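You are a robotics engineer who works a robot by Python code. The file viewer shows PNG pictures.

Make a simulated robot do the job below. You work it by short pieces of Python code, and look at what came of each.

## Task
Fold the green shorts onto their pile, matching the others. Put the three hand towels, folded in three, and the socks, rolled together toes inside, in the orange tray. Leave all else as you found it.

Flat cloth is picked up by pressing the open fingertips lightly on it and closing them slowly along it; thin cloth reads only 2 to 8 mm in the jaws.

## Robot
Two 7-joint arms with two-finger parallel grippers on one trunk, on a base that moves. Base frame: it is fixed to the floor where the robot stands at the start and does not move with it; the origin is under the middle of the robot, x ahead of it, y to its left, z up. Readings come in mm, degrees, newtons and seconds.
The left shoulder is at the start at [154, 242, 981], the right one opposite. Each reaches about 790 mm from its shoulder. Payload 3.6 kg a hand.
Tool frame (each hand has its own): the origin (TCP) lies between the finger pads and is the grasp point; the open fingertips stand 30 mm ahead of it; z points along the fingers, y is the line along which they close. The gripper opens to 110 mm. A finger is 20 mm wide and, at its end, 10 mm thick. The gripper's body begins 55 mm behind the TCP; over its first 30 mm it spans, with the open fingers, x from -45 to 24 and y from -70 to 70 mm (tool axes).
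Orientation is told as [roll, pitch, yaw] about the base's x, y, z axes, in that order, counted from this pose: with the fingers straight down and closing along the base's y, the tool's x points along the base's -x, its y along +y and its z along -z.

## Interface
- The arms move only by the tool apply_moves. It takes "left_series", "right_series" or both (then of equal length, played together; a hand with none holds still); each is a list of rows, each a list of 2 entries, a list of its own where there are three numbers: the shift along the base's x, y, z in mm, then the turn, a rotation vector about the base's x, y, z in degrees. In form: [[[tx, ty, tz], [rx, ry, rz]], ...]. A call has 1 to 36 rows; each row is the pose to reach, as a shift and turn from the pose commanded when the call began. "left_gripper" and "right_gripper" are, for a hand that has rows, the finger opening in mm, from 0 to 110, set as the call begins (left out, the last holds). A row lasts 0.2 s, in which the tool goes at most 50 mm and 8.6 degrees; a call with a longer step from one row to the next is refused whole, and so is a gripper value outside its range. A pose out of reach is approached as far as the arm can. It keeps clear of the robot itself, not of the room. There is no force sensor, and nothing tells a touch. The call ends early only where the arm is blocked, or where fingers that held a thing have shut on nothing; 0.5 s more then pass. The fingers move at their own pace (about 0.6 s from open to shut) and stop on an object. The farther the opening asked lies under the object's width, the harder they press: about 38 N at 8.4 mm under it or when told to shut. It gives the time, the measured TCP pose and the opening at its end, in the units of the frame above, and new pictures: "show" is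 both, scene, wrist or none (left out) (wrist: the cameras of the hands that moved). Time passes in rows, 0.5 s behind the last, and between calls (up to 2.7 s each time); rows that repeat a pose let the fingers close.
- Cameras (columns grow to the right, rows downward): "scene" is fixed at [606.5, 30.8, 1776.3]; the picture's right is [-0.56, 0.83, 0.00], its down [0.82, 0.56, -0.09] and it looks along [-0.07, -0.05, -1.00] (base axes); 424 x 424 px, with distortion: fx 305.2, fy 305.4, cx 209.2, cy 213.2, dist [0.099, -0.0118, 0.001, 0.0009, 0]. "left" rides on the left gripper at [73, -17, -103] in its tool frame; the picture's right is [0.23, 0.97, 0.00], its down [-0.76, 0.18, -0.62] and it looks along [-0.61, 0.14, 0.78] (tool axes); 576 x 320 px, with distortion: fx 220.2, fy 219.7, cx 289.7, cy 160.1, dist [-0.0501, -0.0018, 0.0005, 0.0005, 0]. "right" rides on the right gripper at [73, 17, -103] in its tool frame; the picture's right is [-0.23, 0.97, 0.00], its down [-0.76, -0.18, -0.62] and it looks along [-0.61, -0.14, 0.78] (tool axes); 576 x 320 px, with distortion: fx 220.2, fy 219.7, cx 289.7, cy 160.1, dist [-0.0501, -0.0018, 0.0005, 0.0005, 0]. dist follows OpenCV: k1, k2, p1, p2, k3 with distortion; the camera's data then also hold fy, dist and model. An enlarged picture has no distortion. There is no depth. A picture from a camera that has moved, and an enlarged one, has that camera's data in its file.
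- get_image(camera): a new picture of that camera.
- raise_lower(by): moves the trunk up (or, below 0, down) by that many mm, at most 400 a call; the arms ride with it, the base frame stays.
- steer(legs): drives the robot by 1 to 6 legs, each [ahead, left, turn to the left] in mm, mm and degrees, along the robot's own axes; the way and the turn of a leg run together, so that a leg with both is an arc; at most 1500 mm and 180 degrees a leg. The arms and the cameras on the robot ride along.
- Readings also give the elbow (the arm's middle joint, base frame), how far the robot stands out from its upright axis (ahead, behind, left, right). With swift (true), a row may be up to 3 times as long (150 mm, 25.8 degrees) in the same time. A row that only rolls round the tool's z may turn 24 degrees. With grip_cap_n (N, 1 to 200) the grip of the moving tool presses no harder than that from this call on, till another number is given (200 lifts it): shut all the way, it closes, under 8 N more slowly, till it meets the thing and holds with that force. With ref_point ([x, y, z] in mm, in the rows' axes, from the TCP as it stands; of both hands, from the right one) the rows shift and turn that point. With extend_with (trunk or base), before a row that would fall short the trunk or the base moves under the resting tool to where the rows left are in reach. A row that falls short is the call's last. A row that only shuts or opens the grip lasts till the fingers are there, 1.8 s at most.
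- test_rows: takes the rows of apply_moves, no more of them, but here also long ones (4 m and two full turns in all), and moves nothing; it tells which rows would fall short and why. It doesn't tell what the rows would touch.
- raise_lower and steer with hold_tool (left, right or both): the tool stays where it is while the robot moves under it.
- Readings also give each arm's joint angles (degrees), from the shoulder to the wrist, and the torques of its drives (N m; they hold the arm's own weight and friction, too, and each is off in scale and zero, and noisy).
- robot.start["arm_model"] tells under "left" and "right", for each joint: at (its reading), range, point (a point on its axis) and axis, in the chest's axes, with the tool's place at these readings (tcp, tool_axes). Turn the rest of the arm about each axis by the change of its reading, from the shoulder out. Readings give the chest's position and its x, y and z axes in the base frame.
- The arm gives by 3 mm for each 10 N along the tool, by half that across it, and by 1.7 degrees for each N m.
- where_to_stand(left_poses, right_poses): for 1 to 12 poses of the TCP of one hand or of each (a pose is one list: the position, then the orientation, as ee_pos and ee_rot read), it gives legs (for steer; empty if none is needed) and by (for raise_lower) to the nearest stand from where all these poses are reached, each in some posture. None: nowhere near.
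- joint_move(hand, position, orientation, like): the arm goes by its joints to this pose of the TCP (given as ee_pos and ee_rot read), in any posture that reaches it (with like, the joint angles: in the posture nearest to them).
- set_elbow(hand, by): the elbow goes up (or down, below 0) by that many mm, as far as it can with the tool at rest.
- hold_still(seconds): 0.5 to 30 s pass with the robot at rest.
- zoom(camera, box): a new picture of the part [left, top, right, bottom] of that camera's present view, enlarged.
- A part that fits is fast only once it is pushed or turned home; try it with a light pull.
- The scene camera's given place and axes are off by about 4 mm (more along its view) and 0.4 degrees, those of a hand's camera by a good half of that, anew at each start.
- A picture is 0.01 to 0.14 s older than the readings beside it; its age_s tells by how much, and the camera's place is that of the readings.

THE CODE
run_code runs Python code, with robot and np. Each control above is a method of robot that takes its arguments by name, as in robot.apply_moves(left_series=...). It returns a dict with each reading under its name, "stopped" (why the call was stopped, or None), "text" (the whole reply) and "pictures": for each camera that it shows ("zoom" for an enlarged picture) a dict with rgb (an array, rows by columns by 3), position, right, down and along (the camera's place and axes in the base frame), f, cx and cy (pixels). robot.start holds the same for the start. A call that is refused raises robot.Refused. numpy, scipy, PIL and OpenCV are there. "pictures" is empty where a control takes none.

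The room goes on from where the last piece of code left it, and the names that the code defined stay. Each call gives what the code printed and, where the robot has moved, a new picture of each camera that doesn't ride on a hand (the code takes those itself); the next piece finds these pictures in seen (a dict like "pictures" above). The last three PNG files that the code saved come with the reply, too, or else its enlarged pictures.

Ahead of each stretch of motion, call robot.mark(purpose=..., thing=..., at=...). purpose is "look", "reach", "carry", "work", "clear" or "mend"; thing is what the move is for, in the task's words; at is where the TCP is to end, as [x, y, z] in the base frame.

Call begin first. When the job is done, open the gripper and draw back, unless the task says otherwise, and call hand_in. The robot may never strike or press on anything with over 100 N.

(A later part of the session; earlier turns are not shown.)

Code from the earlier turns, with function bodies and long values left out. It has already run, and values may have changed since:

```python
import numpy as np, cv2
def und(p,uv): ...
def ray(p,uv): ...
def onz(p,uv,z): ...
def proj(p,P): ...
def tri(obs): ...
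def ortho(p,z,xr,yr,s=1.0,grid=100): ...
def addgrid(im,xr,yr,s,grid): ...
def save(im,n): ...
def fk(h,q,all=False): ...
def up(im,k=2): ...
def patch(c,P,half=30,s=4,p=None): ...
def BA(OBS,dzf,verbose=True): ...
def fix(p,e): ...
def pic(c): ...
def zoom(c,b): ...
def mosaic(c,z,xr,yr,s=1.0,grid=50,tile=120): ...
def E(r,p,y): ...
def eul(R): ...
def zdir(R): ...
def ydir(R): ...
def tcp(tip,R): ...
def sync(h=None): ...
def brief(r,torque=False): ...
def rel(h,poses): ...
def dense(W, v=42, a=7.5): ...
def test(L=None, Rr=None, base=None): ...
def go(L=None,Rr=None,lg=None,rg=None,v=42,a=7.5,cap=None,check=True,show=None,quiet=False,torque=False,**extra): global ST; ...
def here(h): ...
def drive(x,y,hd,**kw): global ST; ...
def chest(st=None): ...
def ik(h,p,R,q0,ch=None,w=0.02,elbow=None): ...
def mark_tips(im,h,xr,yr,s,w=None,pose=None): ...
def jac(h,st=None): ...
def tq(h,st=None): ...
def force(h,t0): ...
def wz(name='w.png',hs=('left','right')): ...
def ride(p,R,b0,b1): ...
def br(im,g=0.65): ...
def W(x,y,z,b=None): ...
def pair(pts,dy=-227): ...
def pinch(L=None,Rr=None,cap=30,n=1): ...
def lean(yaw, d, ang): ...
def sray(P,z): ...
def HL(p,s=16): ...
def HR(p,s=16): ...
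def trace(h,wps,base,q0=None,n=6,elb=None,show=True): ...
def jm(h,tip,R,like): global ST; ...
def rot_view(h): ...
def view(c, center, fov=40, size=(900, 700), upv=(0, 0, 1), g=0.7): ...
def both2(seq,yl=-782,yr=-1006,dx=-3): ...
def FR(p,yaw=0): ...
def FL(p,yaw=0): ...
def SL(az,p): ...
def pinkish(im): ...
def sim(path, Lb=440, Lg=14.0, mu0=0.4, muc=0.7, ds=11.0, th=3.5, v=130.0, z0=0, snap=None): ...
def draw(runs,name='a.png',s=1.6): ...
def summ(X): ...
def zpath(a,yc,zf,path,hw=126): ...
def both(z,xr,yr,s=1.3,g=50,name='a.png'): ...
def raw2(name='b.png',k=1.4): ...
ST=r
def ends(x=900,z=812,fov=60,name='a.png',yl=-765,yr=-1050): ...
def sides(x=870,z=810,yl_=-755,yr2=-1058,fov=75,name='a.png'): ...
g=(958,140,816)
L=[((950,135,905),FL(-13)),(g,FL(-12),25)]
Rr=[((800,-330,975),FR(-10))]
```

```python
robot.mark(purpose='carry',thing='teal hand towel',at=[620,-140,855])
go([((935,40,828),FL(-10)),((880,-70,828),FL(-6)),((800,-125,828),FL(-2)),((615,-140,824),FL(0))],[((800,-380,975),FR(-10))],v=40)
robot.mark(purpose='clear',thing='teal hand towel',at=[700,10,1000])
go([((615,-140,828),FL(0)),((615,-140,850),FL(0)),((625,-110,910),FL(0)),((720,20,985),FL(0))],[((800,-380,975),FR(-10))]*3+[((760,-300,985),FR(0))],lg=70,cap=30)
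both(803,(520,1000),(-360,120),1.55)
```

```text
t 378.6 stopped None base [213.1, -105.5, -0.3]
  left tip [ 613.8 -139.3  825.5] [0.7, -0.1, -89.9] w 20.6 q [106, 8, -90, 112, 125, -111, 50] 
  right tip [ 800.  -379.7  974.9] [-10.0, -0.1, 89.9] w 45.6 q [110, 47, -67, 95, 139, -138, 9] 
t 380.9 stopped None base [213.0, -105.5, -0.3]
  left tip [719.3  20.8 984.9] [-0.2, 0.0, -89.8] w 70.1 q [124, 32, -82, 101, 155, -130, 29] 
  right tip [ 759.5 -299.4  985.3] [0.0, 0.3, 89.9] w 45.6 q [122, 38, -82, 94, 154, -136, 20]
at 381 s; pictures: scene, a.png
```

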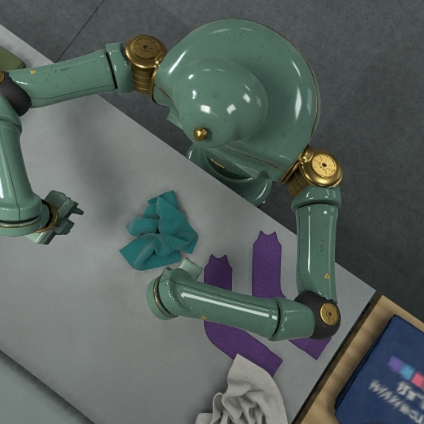

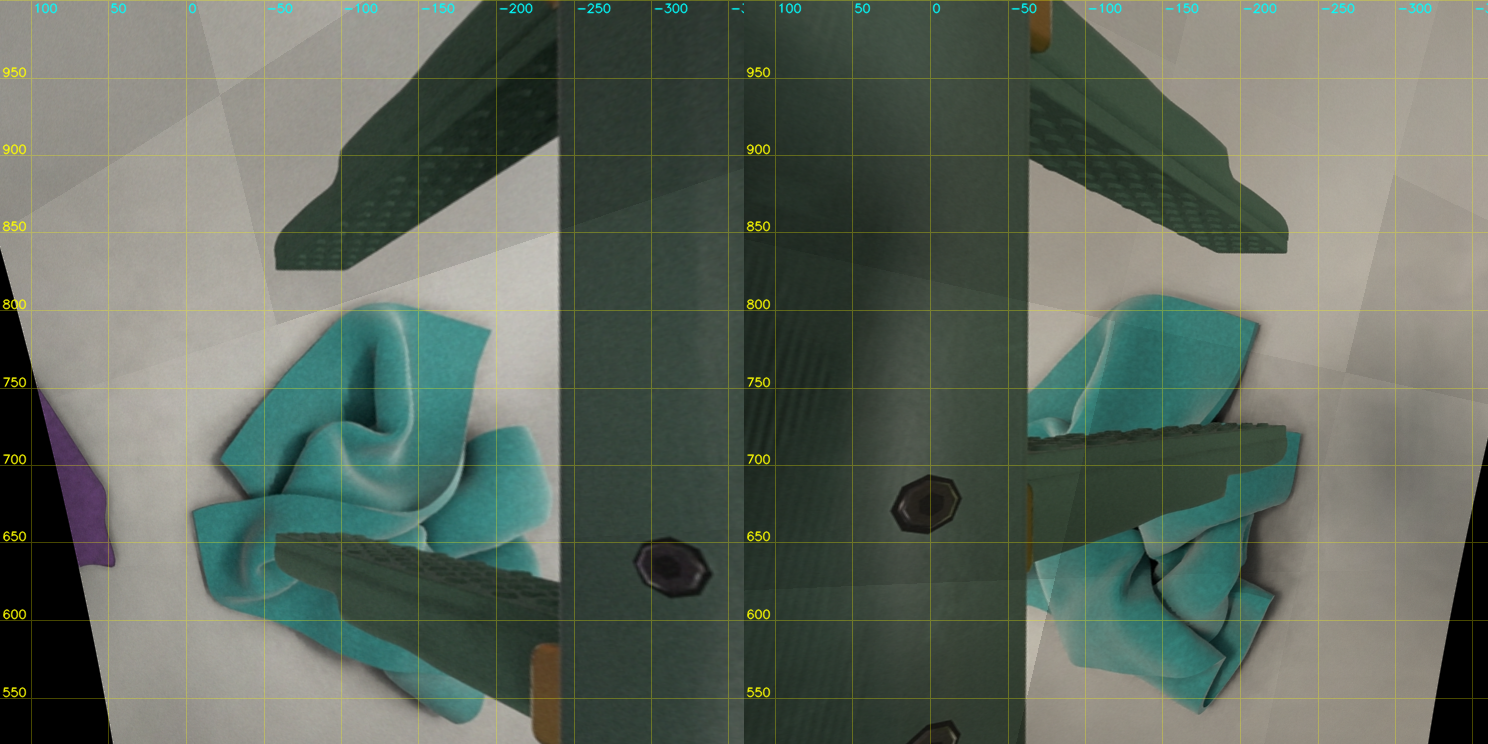

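```python
save(mosaic('scene',803,(510,840),(-270,30),4,50),'a.png')
vl=view('left',(730,-95,810),42,(900,800),upv=(1,0,0),g=0.7); vr=view('right',(740,-150,810),38,(700,800),upv=(1,0,0),g=0.7); save(np.hstack([vl['rgb'],vr['rgb']]),'b.png')
```

```text
at 381 s; pictures: a.png, b.png
```

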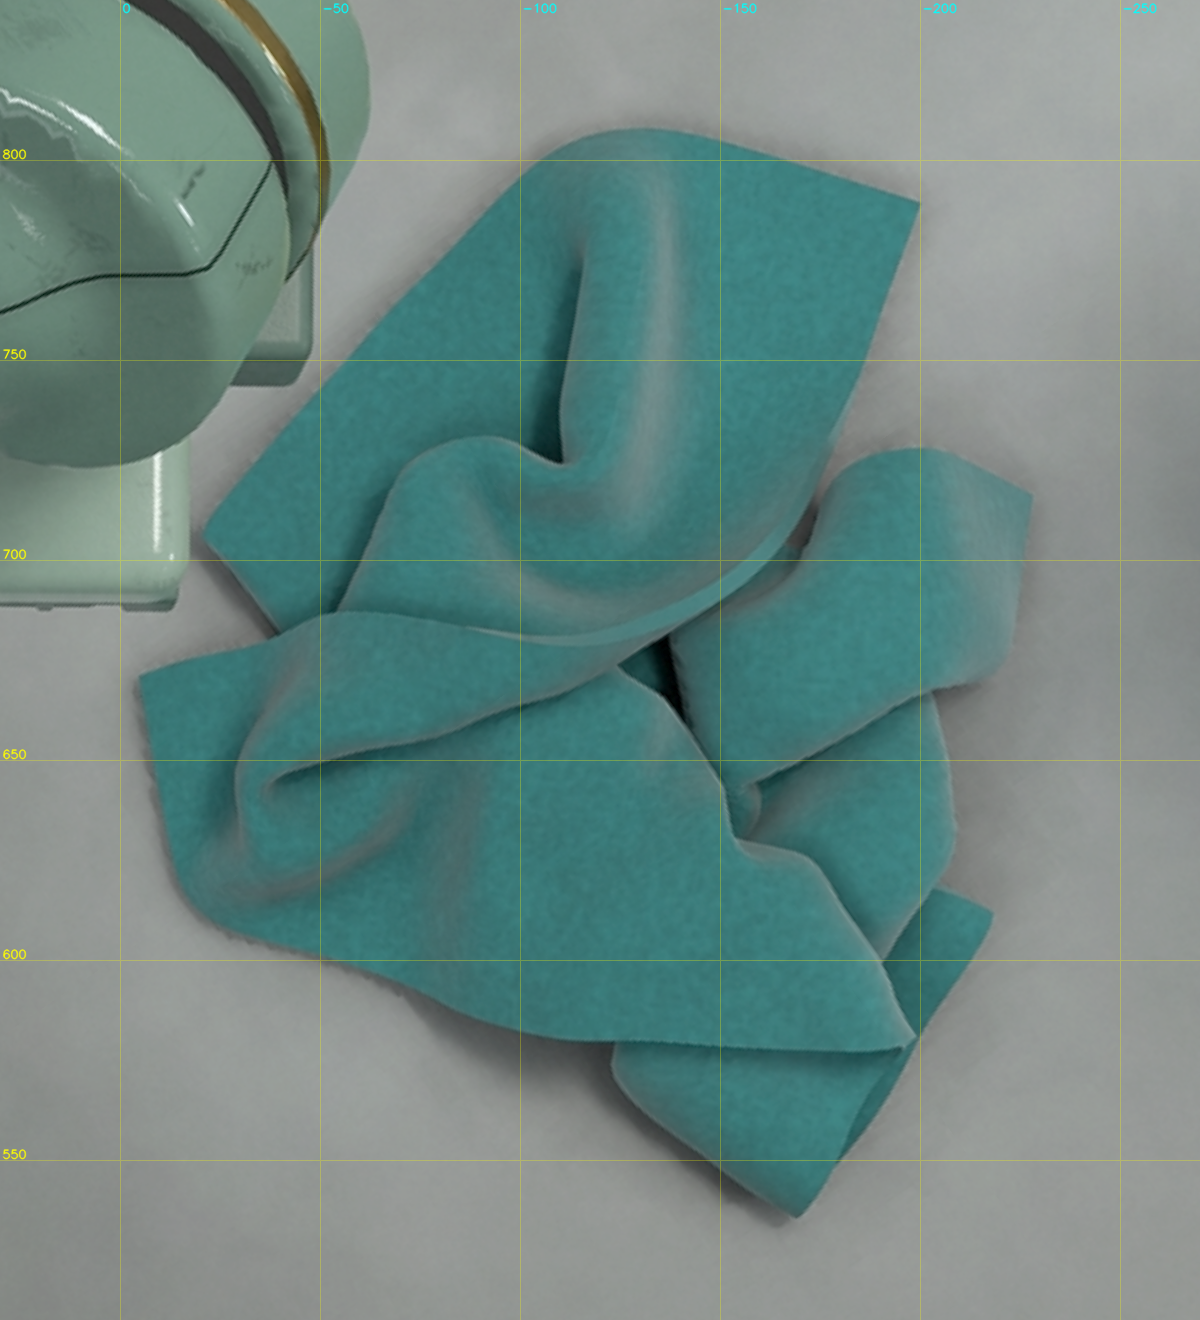

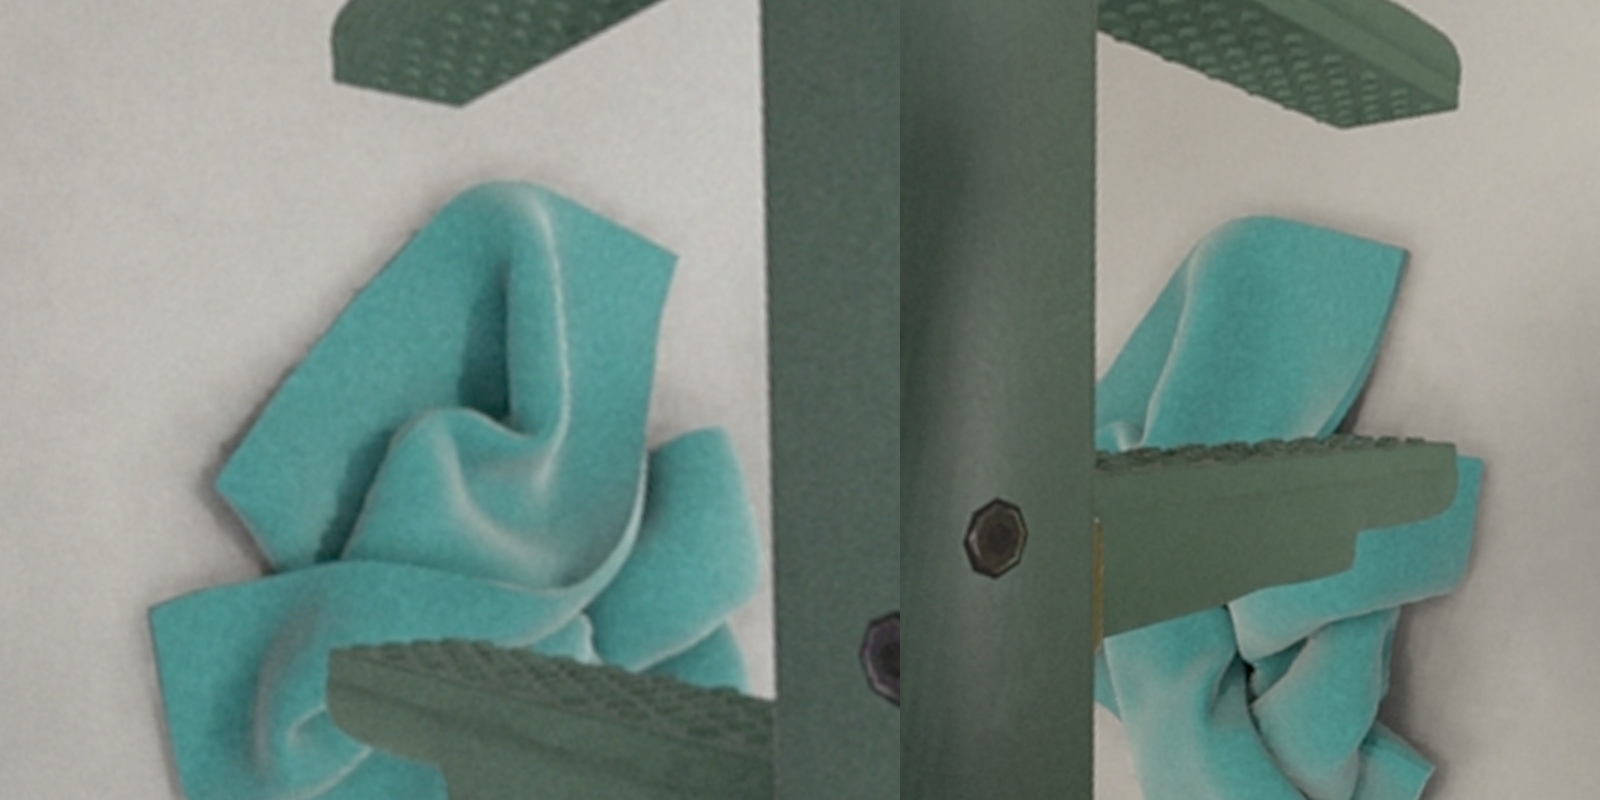

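```python
def corner_pose(h,c,u,z,din=28,dside=19):
    # c: corner; u: direction of the short edge toward the other corner; v: direction of the long edge
    u=np.array(u[0],float),np.array(u[1],float); uu=u[0]/np.linalg.norm(u[0]); vv=np.array([-uu[1],uu[0]]); vv*=np.sign(vv@u[1])
    p=np.array(c)+uu*dside+vv*din; yaw=np.degrees(np.arctan2(uu[1],uu[0]))
    if h=='right' and yaw<-80: yaw+=360
    if h=='left' and yaw>60: yaw-=360
    return (np.r_[p,z],E(0,0,yaw)),yaw
pA,ya=corner_pose('right',(791,-208),((-0.95,0.32),(0.26,0.96)),797.5)
pC,yc_=corner_pose('left',(671,-4),((0.27,-0.96),(-1,-0.2)),798,dside=17)
print(pA[0],ya,pC[0],yc_)
robot.mark(purpose='reach',thing='teal hand towel, two corners',at=[float(v) for v in (pA[0]+[0,0,30]).round()])
go([(pC[0]+[0,0,70],pC[1])],[(pA[0]+[0,0,70],pA[1])],lg=36,rg=36,a=8.3)
def local(h,c,r=70,z=799,s=5): return mosaic(h,z,(c[0]-r,c[0]+r),(c[1]-r,c[1]+r),s,10 if s>=7 else 20)
save(np.hstack([local('left',(660,-20)),local('right',(780,-190))]),'a.png')
```

```text
[ 781.93218899 -175.39977295  797.5       ] 161.38430799266897 [648.64844848 -27.94594214 798.        ] -74.29136217098426
t 383.2 stopped None base [213.0, -105.5, -0.3]
  left tip [647.9 -27.9 868.1] [0.2, 0.1, -74.6] w 35.1 q [112, 29, -87, 120, 133, -113, 54] 
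  right tip [ 781.7 -175.5  868.1] [-0.1, -0.1, 161.5] w 37.7 q [97, 17, -67, 86, 132, -139, -43]
at 383 s; pictures: scene, a.png
```

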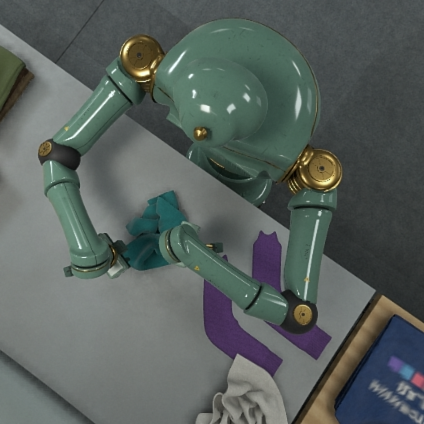

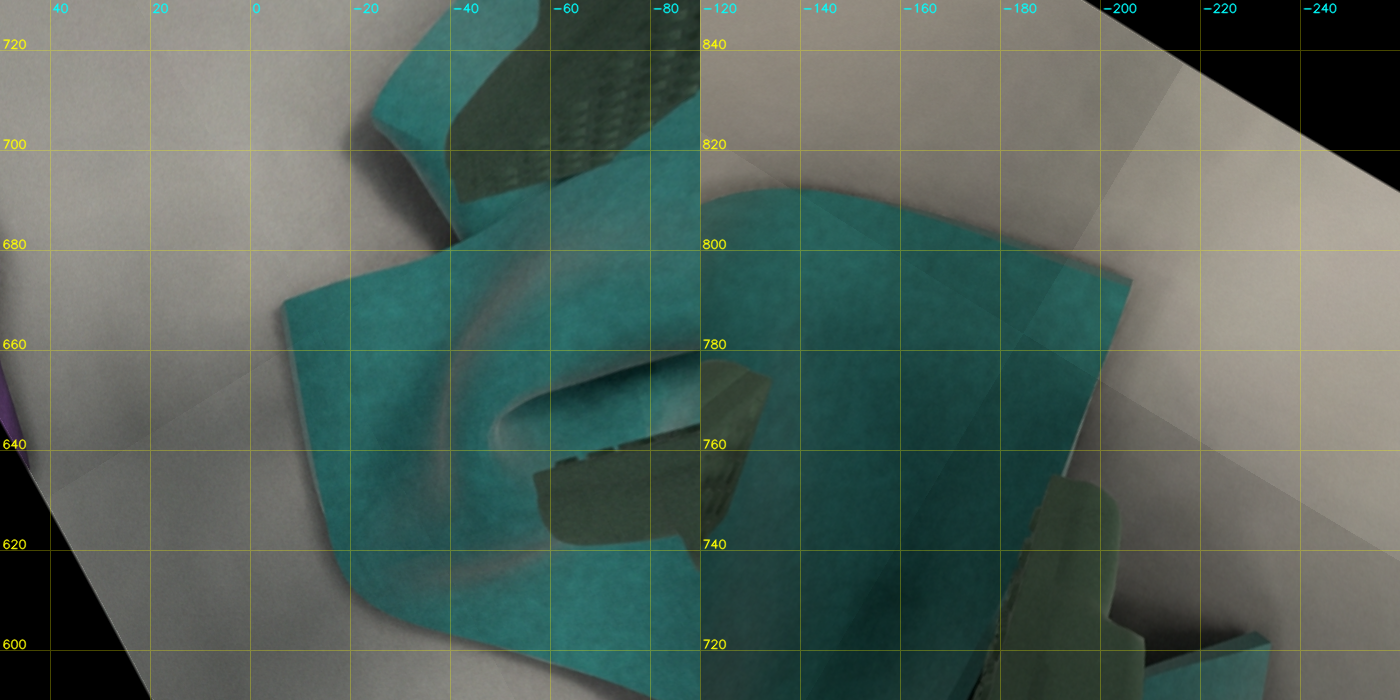

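```python
pA,ya=corner_pose('right',(794,-206.5),((-0.95,0.32),(0.26,0.96)),797.5,din=27)
pC,yc_=corner_pose('left',(669.5,-6.5),((0.27,-0.96),(-1,-0.2)),798,din=27,dside=16)
go([(pC[0]+[0,0,20],pC[1]),pC+(12,)],[(pA[0]+[0,0,20],pA[1]),pA+(12,)],v=30)
pinch(pC,pA)
def tips2(name='a.png',fov=45):
    save(np.hstack([view(h,here(h)[0]+[0,0,-3],fov,(750,600),upv=(0,0,1),g=0.65)['rgb'] for h in('left','right')]),name)
tips2()
```

```text
t 384.5 stopped None base [213.1, -105.5, -0.3]
  left tip [647.2 -29.1 801.3] [0.0, 0.1, -74.1] w 34.9 q [102, 29, -89, 120, 121, -111, 53] 
  right tip [ 784.1 -174.6  798.9] [-0.1, 0.0, 161.4] w 33.7 q [86, 16, -64, 86, 118, -136, -49] 
t 386.7 stopped None base [213.1, -105.5, -0.3]
  left tip [646.3 -29.7 801.3] [-0.3, 0.1, -74.3] w 19.0 q [102, 29, -89, 120, 121, -110, 53] 
  right tip [ 783.9 -174.4  799.3] [0.1, 0.0, 161.5] w 4.1 q [86, 16, -65, 86, 118, -136, -49] 
t 387.7 stopped None base [213.1, -105.5, -0.3]
  left tip [646.4 -29.7 801.8] [-0.1, -0.3, -74.1] w 6.4 q [102, 29, -89, 121, 121, -110, 53] 
  right tip [ 783.9 -174.4  799.3] [0.2, 0.1, 161.6] w 3.9 q [86, 16, -65, 86, 118, -136, -49]
at 388 s; pictures: scene, a.png
```

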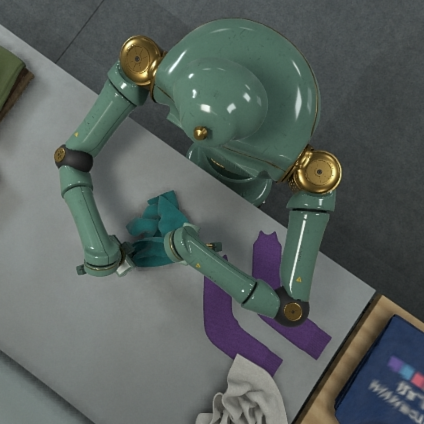

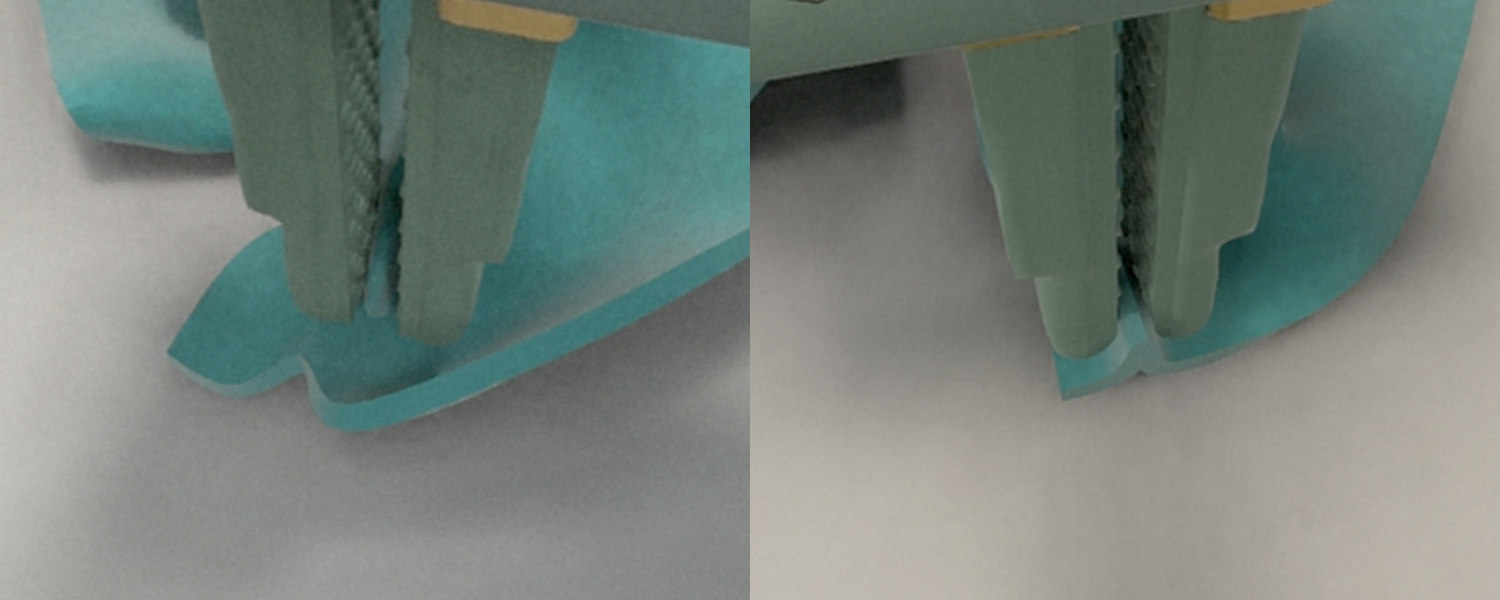

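```python
robot.mark(purpose='carry',thing='teal hand towel',at=[735,-105,1365])
L=[((655,-20,850),FL(0,10)),((690,12,980),FL(-10)),((735,18,1170),FL(-38)),((760,20,1350),FL(-60))]
Rr=[((770,-190,850),FR(0,50)),((700,-222,980),FR(-10)),((735,-228,1170),FR(-38)),((760,-230,1350),FR(-60))]
print(test(L,Rr))
go(L[:2],Rr[:2],v=36,a=8.3)
raw2()
```

```text
every row is in reach
t 390.3 stopped None base [213.1, -105.5, -0.3]
  left tip [689.3  11.3 981.4] [10.1, -0.2, -90.1] w 5.2 q [124, 35, -79, 116, 145, -125, 37] 
  right tip [ 698.7 -220.9  980.3] [-10.0, -0.6, 89.7] w 4.1 q [125, 34, -81, 114, 144, -122, 34]
at 391 s; pictures: scene, b.png
```

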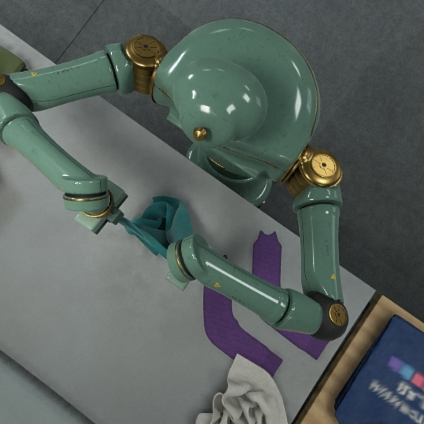

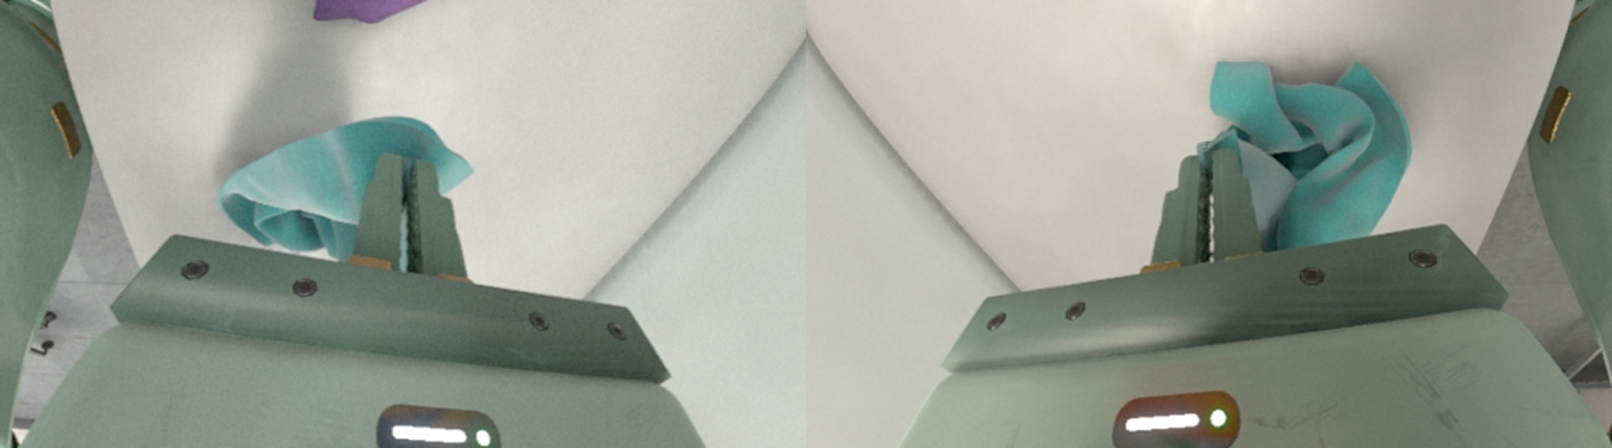

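```python
save(mosaic('scene',965,(560,800),(-260,50),4,50),'a.png'); print(ST['left_joint torques'],ST['right_joint torques'])
```

```text
[13.03, 0.81, 5.55, -2.42, -0.26, -1.08, -0.19] [19.29, 1.81, 4.6, -2.36, -0.4, -0.75, 0.17]
at 391 s; pictures: a.png
```

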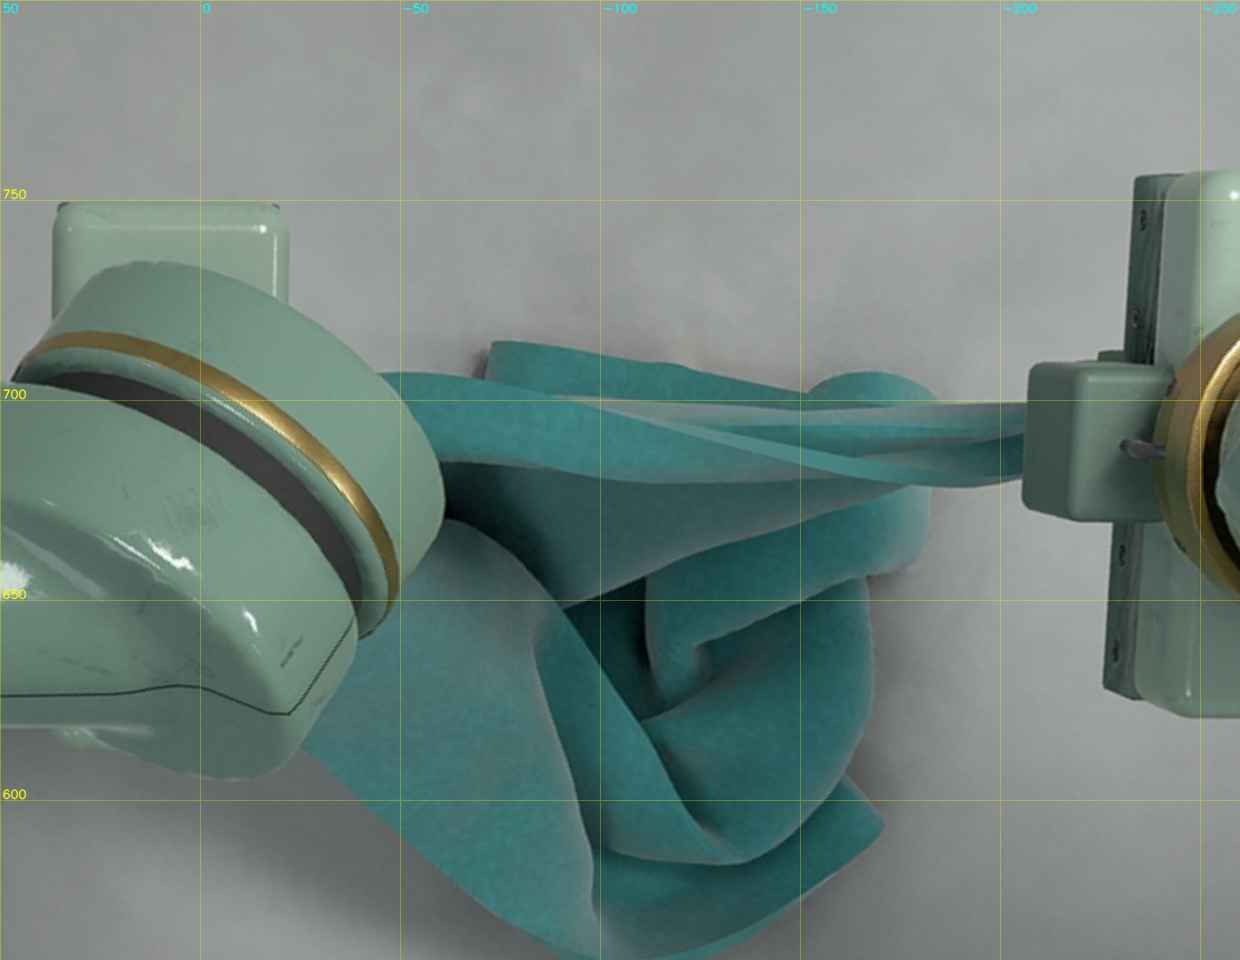

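```python
go([((735,10,1170),FL(-38)),((770,10,1360),FL(-60))],[((735,-221,1170),FR(-38)),((770,-221,1360),FR(-60))],v=38)
raw2()
```

```text
t 393.5 stopped None base [213.0, -105.5, -0.3]
  left tip [ 770.2   10.  1360.1] [59.8, 0.2, -90.2] w 5.2 q [149, 18, -60, 78, 122, -140, 15] 
  right tip [ 769.9 -221.5 1360.8] [-59.6, 0.0, 90.0] w 3.9 q [151, 18, -62, 77, 121, -137, 14]
at 394 s; pictures: scene, b.png
```

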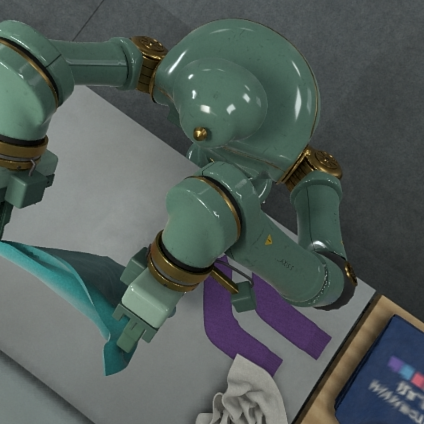

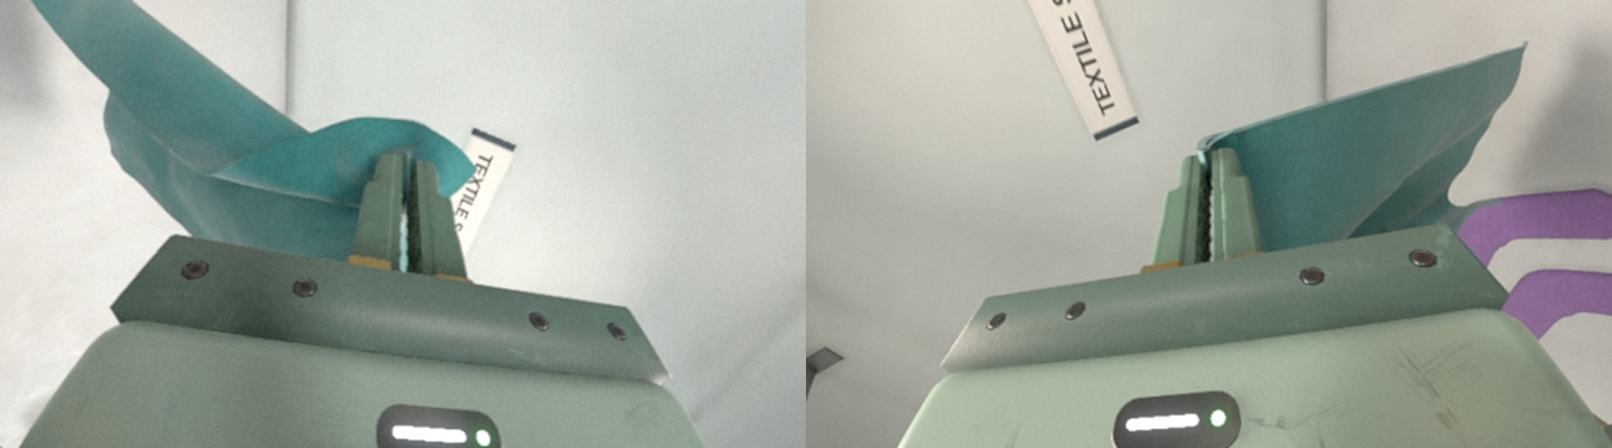

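```python
vs=view('scene',(775,-100,1100),44,(1000,760),upv=(1,0,0),g=0.7)
vl=view('left',(770,-40,1100),85,(750,760),upv=(0,0,1),g=0.6); vr=view('right',(770,-150,1100),85,(750,760),upv=(0,0,1),g=0.6)
save(vs['rgb'],'a.png'); save(np.hstack([vl['rgb'],vr['rgb']]),'b.png')
```

```text
at 398 s; pictures: a.png, b.png
```

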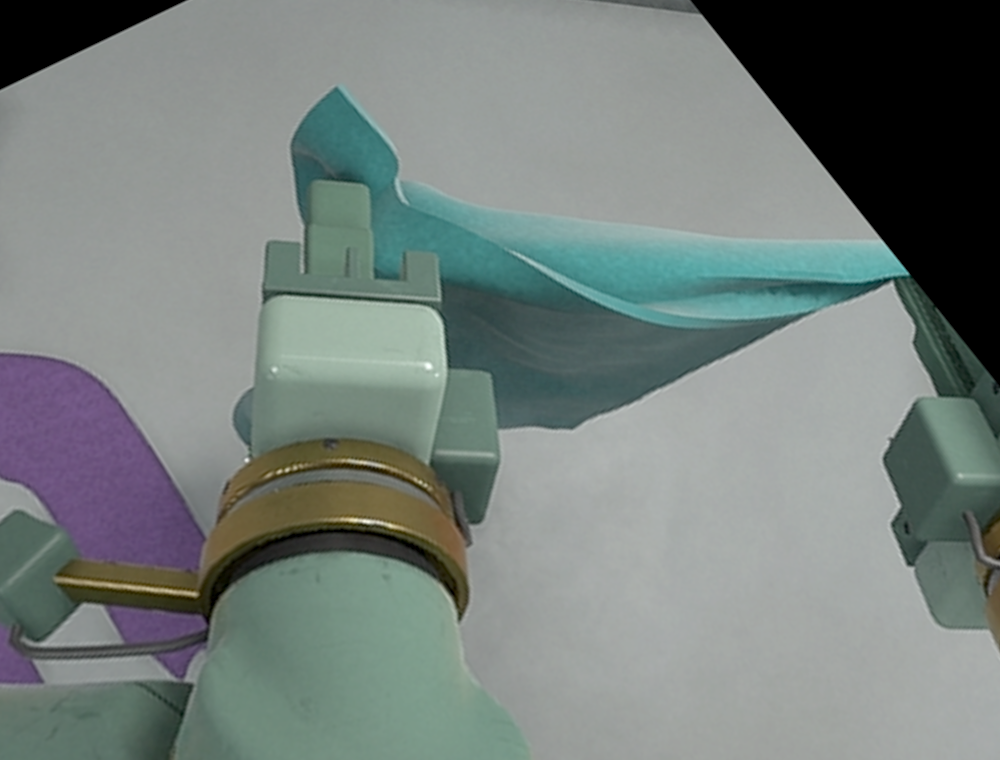

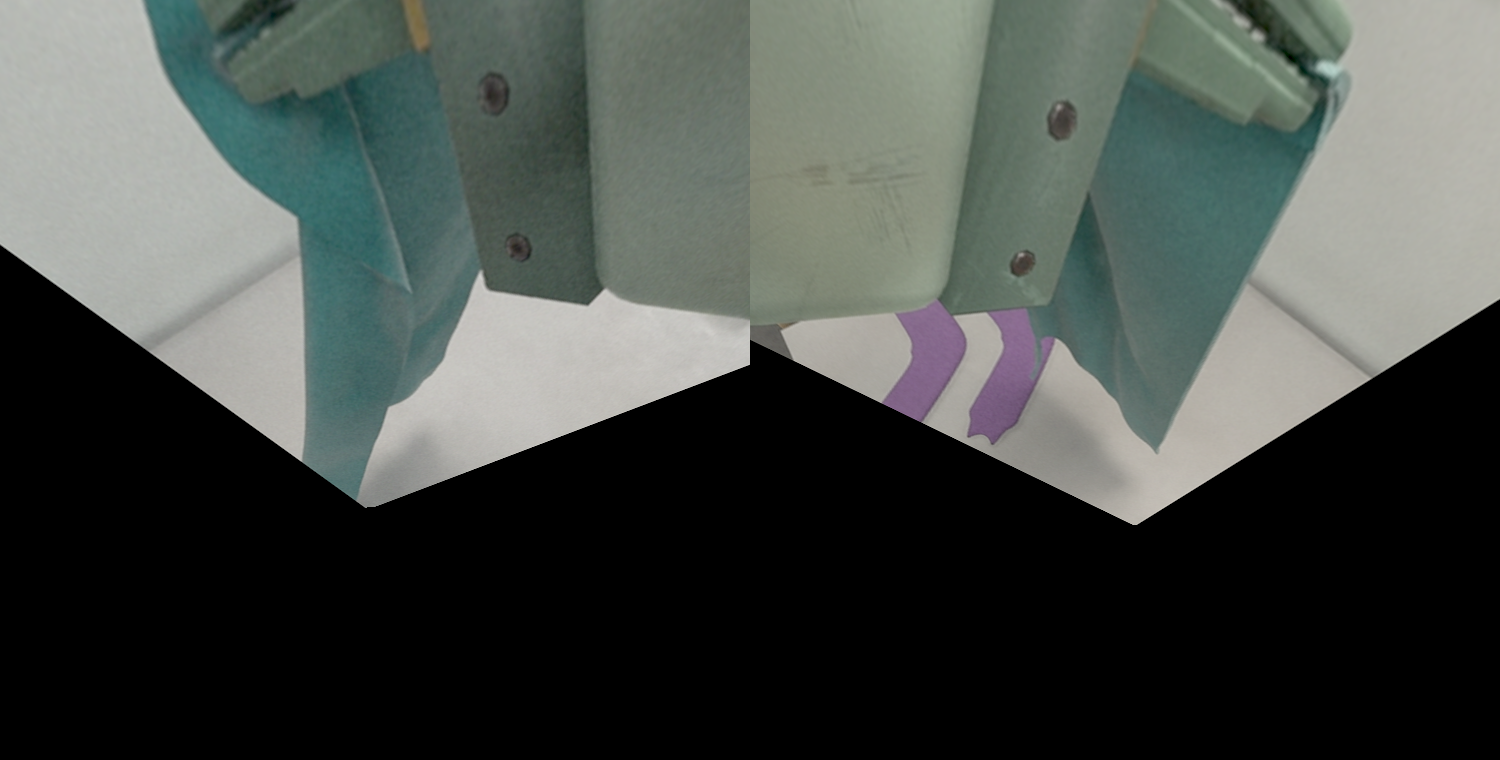

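```python
robot.mark(purpose='mend',thing='teal hand towel, left corner',at=[605,-70,845])
L=[((1040,-60,1300),FL(-66)),((1035,-66,1262),FL(-64)),((800,-68,1010),FL(-30)),((640,-68,850),FL(-6)),((605,-68,812),FL(0))]
Rr=[((x,y-231,z),FR(p)) for ((x,y,z),_),p in zip(L,(-66,-64,-30,-6,0))]
print(test(L,Rr))
go(L,Rr,v=38)
save(mosaic('scene',800,(540,1130),(-400,50),1.7,50),'a.png')
```

```text
left hand would fall short: row 1, 2 (row 1: the arm is stretched; short by 54.0 mm and 1.0 degrees; another posture of the arm reaches the last pose; with extend_with the robot looks for a place from which the rows are in reach)
right hand would fall short: row 1 (row 1: the arm is stretched; short by 12.0 mm and 0.0 degrees; another posture of the arm reaches the last pose; with extend_with the robot looks for a place from which the rows are in reach)
NOT RUN: left hand would fall short: row 7, 8, 9, 10 (row 7: the arm is stretched; short by 18.0 mm and 0.0 degrees; another posture of the arm reaches the last pose; with extend_with the robot looks for a place from which the rows are in reach)
right hand would fall short: row 8 (row 8: the arm is stretched; short by 12.0 mm and 0.0 degrees; another posture of the arm reaches the last pose; with extend_with the robot looks for a place from which the rows are in reach)
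Traceback (most recent call last):
  File "code149", line 5, in <module>
    go(L,Rr,v=38)
    ~~^^^^^^^^^^^
  File "code12", line 59, in go
    if 'fall short' in t: print('NOT RUN:',t); raise RuntimeError('out of reach')
                                               ^^^^^^^^^^^^^^^^^^^^^^^^^^^^^^^^^^
RuntimeError: out of reach
at 398 s; pictures: scene
```

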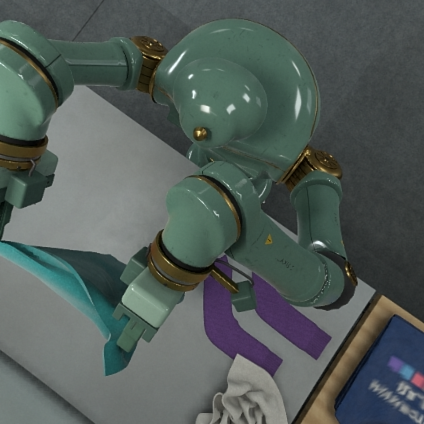

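```python
P=[((1005,-40,1300),-74),((1005,-45,1258),-72),((790,-62,1005),-30),((635,-66,850),-6),((600,-66,812),0)]
L=[(p,FL(q)) for p,q in P]; Rr=[((p[0],p[1]-231,p[2]),FR(q)) for p,q in P]
print(test(L,Rr))
go(L,Rr,v=38)
save(mosaic('scene',800,(540,1130),(-400,50),1.7,50),'a.png')
```

```text
every row is in reach
t 405.1 stopped None base [213.1, -105.5, -0.3]
  left tip [598.7 -66.1 813.9] [0.4, -0.2, -90.1] w 5.2 q [98, 21, -84, 126, 125, -120, 54] 
  right tip [ 598.6 -296.6  812.2] [0.0, -0.1, 89.8] w 3.8 q [97, 53, -82, 139, 124, -116, 34]
at 405 s; pictures: scene, a.png
```

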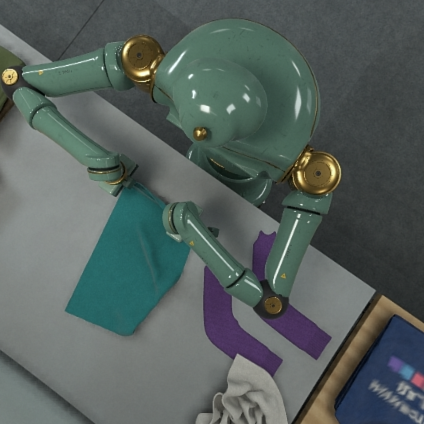

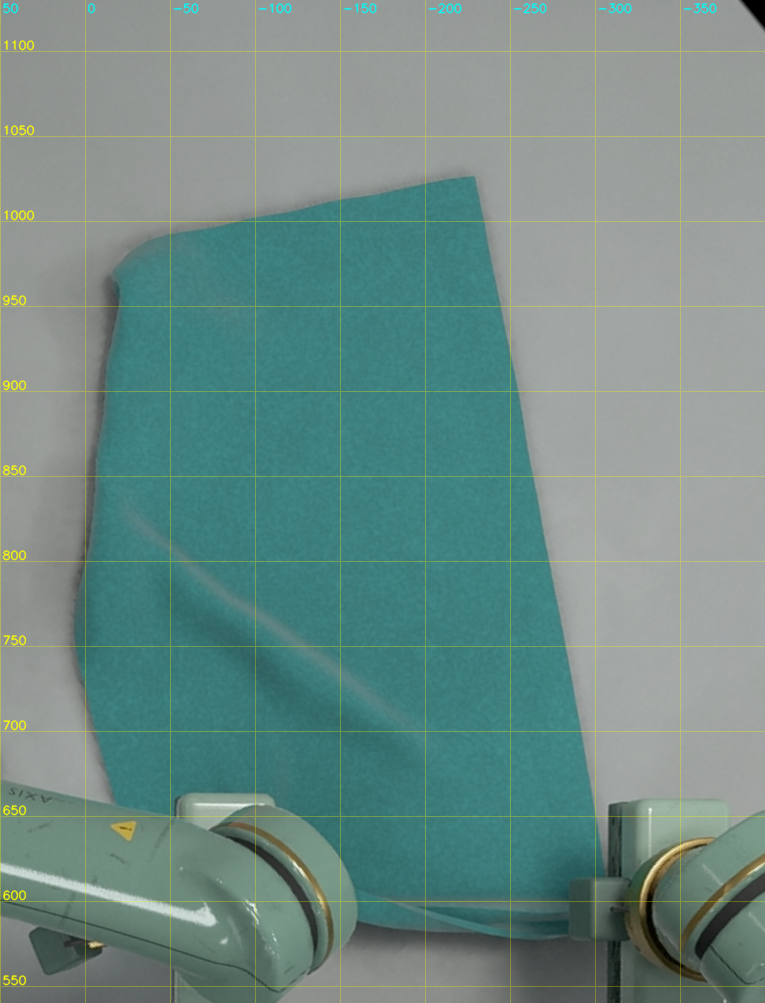

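```python
go([((600,-66,815),FL(0)),((598,-62,830),FL(0)),((590,-35,900),FL(0))],None,lg=44,v=36)
save(np.hstack([local('left',(600,-70),110,801,3.5)]),'a.png'); save(view('left',(595,-70,805),60,(900,700),g=0.65)['rgb'],'b.png')
```

```text
t 406.8 stopped None base [213.0, -105.5, -0.3]
  left tip [589.6 -34.9 900.5] [0.1, 0.2, -90.1] w 44.2 q [113, 27, -79, 129, 143, -120, 55] 
  right tip [ 599.7 -297.4  812.4] [0.0, 0.1, 89.8] w 3.8 q [97, 53, -82, 139, 124, -116, 34]
at 407 s; pictures: scene, a.png, b.png
```

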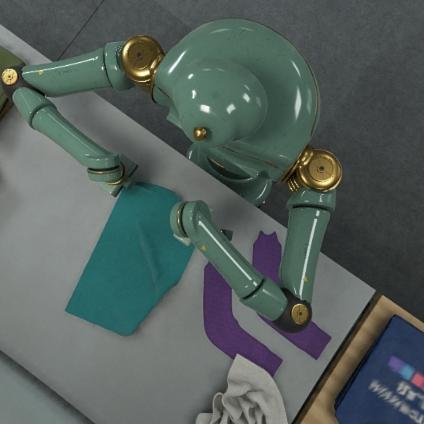

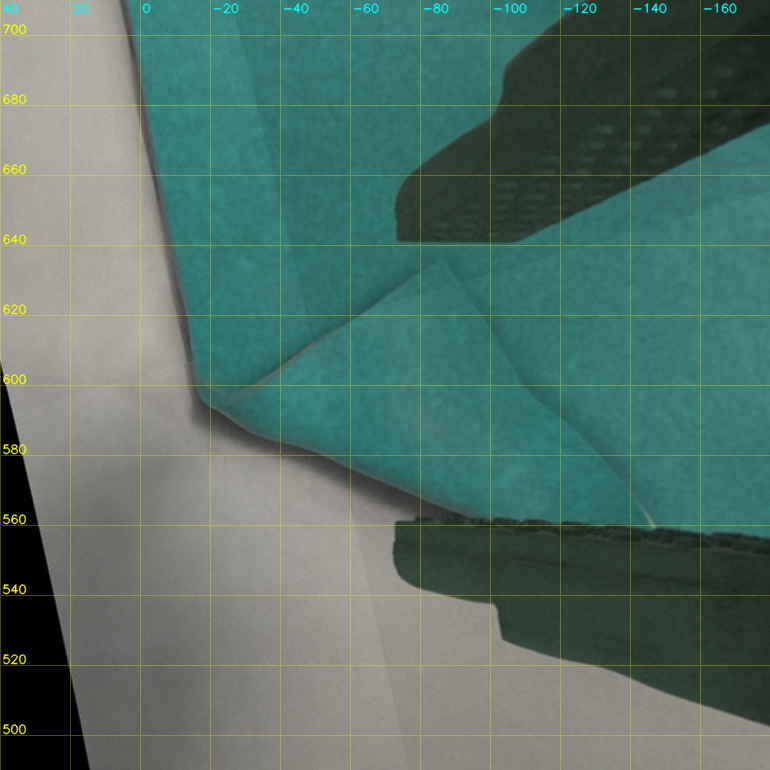

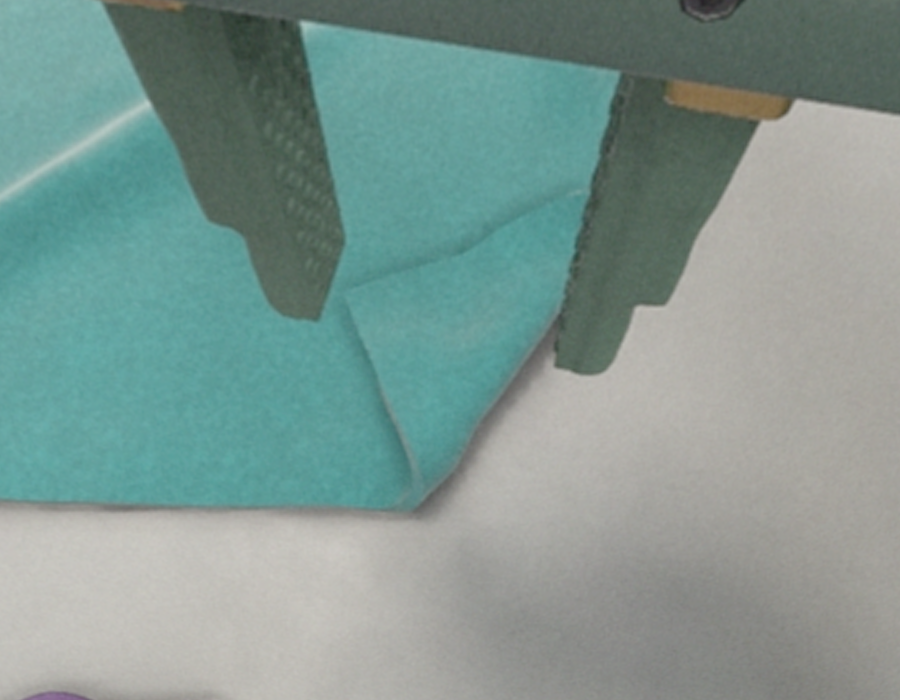

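```python
Rb=FL(0,-16)
L=[((640,-88,835),Rb),((636,-88,805),Rb,20),((560,-62,805),Rb,20),((525,-52,812),Rb,25),((535,-66,868),FL(0,-12))]
print(test(L)); go(L,None,lg=36)
save(local('left',(550,-70),110,799,3.5),'a.png')
```

```text
every row is in reach
t 410.7 stopped None base [213.1, -105.5, -0.3]
  left tip [535.  -66.5 867.8] [0.3, 0.0, -102.3] w 36.3 q [107, 17, -80, 135, 137, -120, 57] 
  right tip [ 599.7 -297.   812.8] [0.0, 0.0, 89.8] w 3.8 q [97, 53, -82, 139, 124, -116, 34]
at 411 s; pictures: scene, a.png
```

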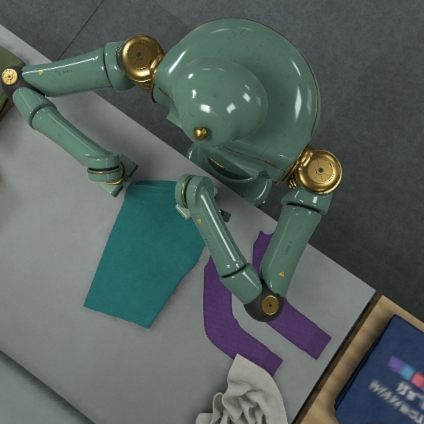

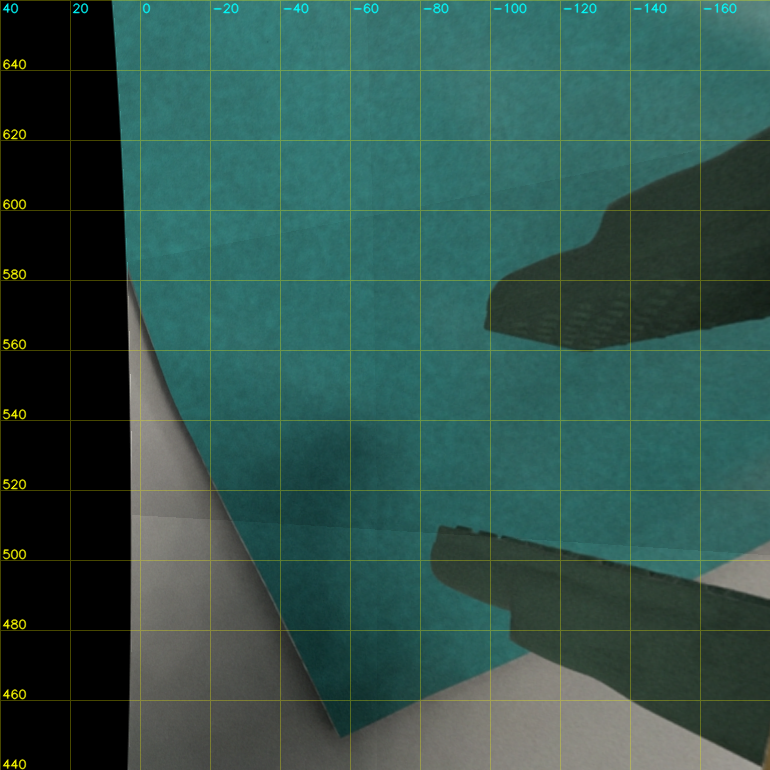

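```python
pC,yc_=corner_pose('left',(449,-57),((0.42,-0.906),(0.9,0.42)),799,din=27,dside=19); print(pC[0],yc_)
t=test([(pC[0]+[0,0,25],pC[1]),pC]); print(t)
if 'every row' in t:
    go([(pC[0]+[3,0,22],pC[1]),pC+(12,)],None,v=30)
    save(view('left',pC[0],50,(800,600),g=0.65)['rgb'],'b.png')
```

```text
[481.486928   -62.88213474 799.        ] -65.12868532172301
left hand would fall short: row 1, 2 (row 1: the arm would meet the robot's body; short by 33.0 mm and 18.0 degrees; the last pose is in reach with the trunk moved by 100.0 mm; with extend_with the robot looks for a place from which the rows are in reach)
at 411 s; pictures: scene
```

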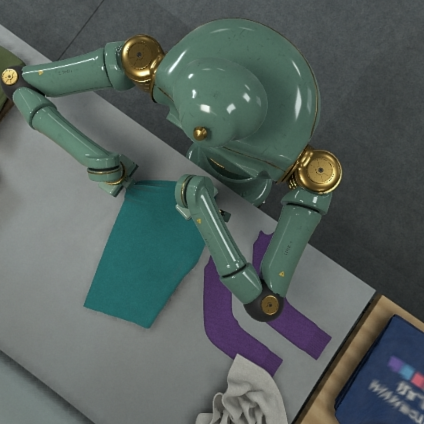

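```python
r=robot.raise_lower(by=95,hold_tool='both'); ST=r; sync(); brief(r); print(r['chest position'])
t=test([(pC[0]+[0,0,25],pC[1]),pC]); print(t)
if 'every row' in t:
    go([(pC[0]+[3,0,22],pC[1]),pC+(12,)],None,v=30)
    save(view('left',pC[0],50,(800,600),g=0.65)['rgb'],'b.png')
```

```text
t 412.8 stopped None base [213.1, -105.5, -0.3]
  left tip [535.6 -65.6 867.2] [0.1, 0.0, -101.9] w 36.3 q [84, 21, -87, 129, 117, -121, 47] 
  right tip [ 599.7 -296.8  811.4] [0.0, 0.2, 89.9] w 3.8 q [76, 50, -85, 126, 103, -107, 20] 
[281.3, -107.2, 1146.0]
every row is in reach
t 414.5 stopped None base [213.1, -105.5, -0.3]
  left tip [481.3 -63.1 802.2] [0.2, -0.1, -65.4] w 36.1 q [78, 19, -99, 133, 100, -114, 87] 
  right tip [ 600.  -297.1  812.8] [0.0, 0.3, 89.9] w 3.8 q [76, 50, -85, 126, 103, -107, 20]
at 415 s; pictures: scene, b.png
```

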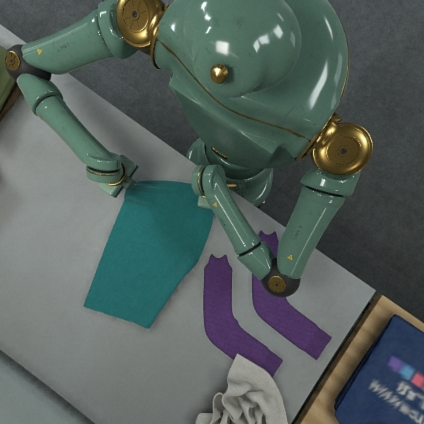

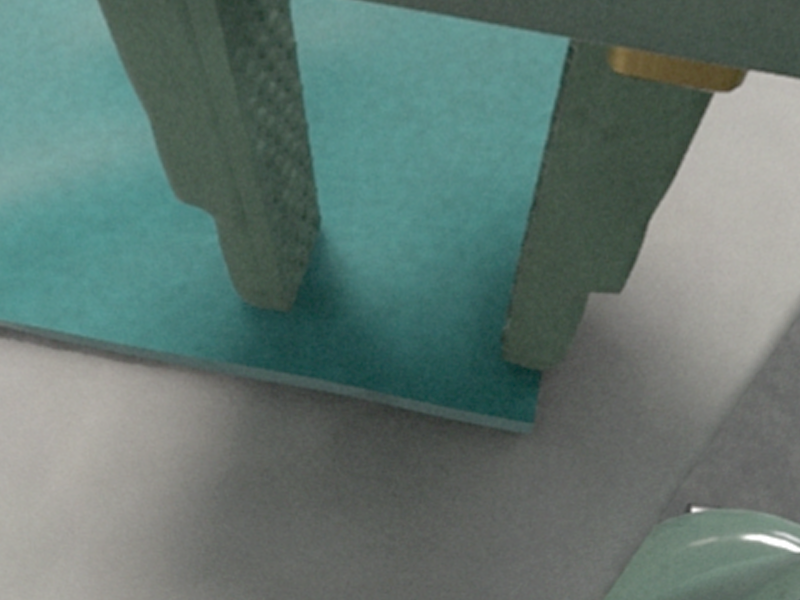

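```python
pinch(pC,None)
assert 3<ST['left_width']<5.5
robot.mark(purpose='carry',thing='teal hand towel',at=[760,-150,1390])
L=[((505,-64,850),FL(0,20)),((650,-50,980),FL(-12)),((735,-30,1180),FL(-38)),((785,-5,1385),FL(-60))]
Rr=[((610,-298,850),FR(0,15)),((660,-306,980),FR(-12)),((735,-287,1180),FR(-38)),((785,-262,1385),FR(-60))]
go(L,Rr,v=38)
raw2()
```

```text
t 417.8 stopped None base [213.0, -105.5, -0.3]
  left tip [481.  -63.1 802.3] [0.2, 0.1, -65.2] w 5.5 q [78, 19, -99, 133, 100, -114, 88] 
  right tip [ 599.9 -297.2  812.6] [0.0, 0.2, 89.9] w 3.8 q [76, 50, -85, 126, 103, -107, 20] 
t 418.5 stopped None base [213.1, -105.5, -0.3]
  left tip [481.  -63.2 802.3] [-0.1, -0.3, -65.1] w 4.2 q [78, 19, -99, 133, 100, -114, 87] 
  right tip [ 600.  -297.1  812.6] [0.0, 0.3, 89.9] w 3.8 q [76, 50, -85, 126, 103, -107, 20] 
t 424.0 stopped None base [213.1, -105.5, -0.3]
  left tip [ 783.1   -5.5 1385.3] [60.1, 0.1, -90.2] w 3.9 q [129, 18, -57, 86, 108, -137, 16] 
  right tip [ 785.1 -262.1 1385.4] [-59.8, 0.1, 89.9] w 3.6 q [132, 28, -62, 89, 110, -128, 8]
at 424 s; pictures: scene, b.png
```

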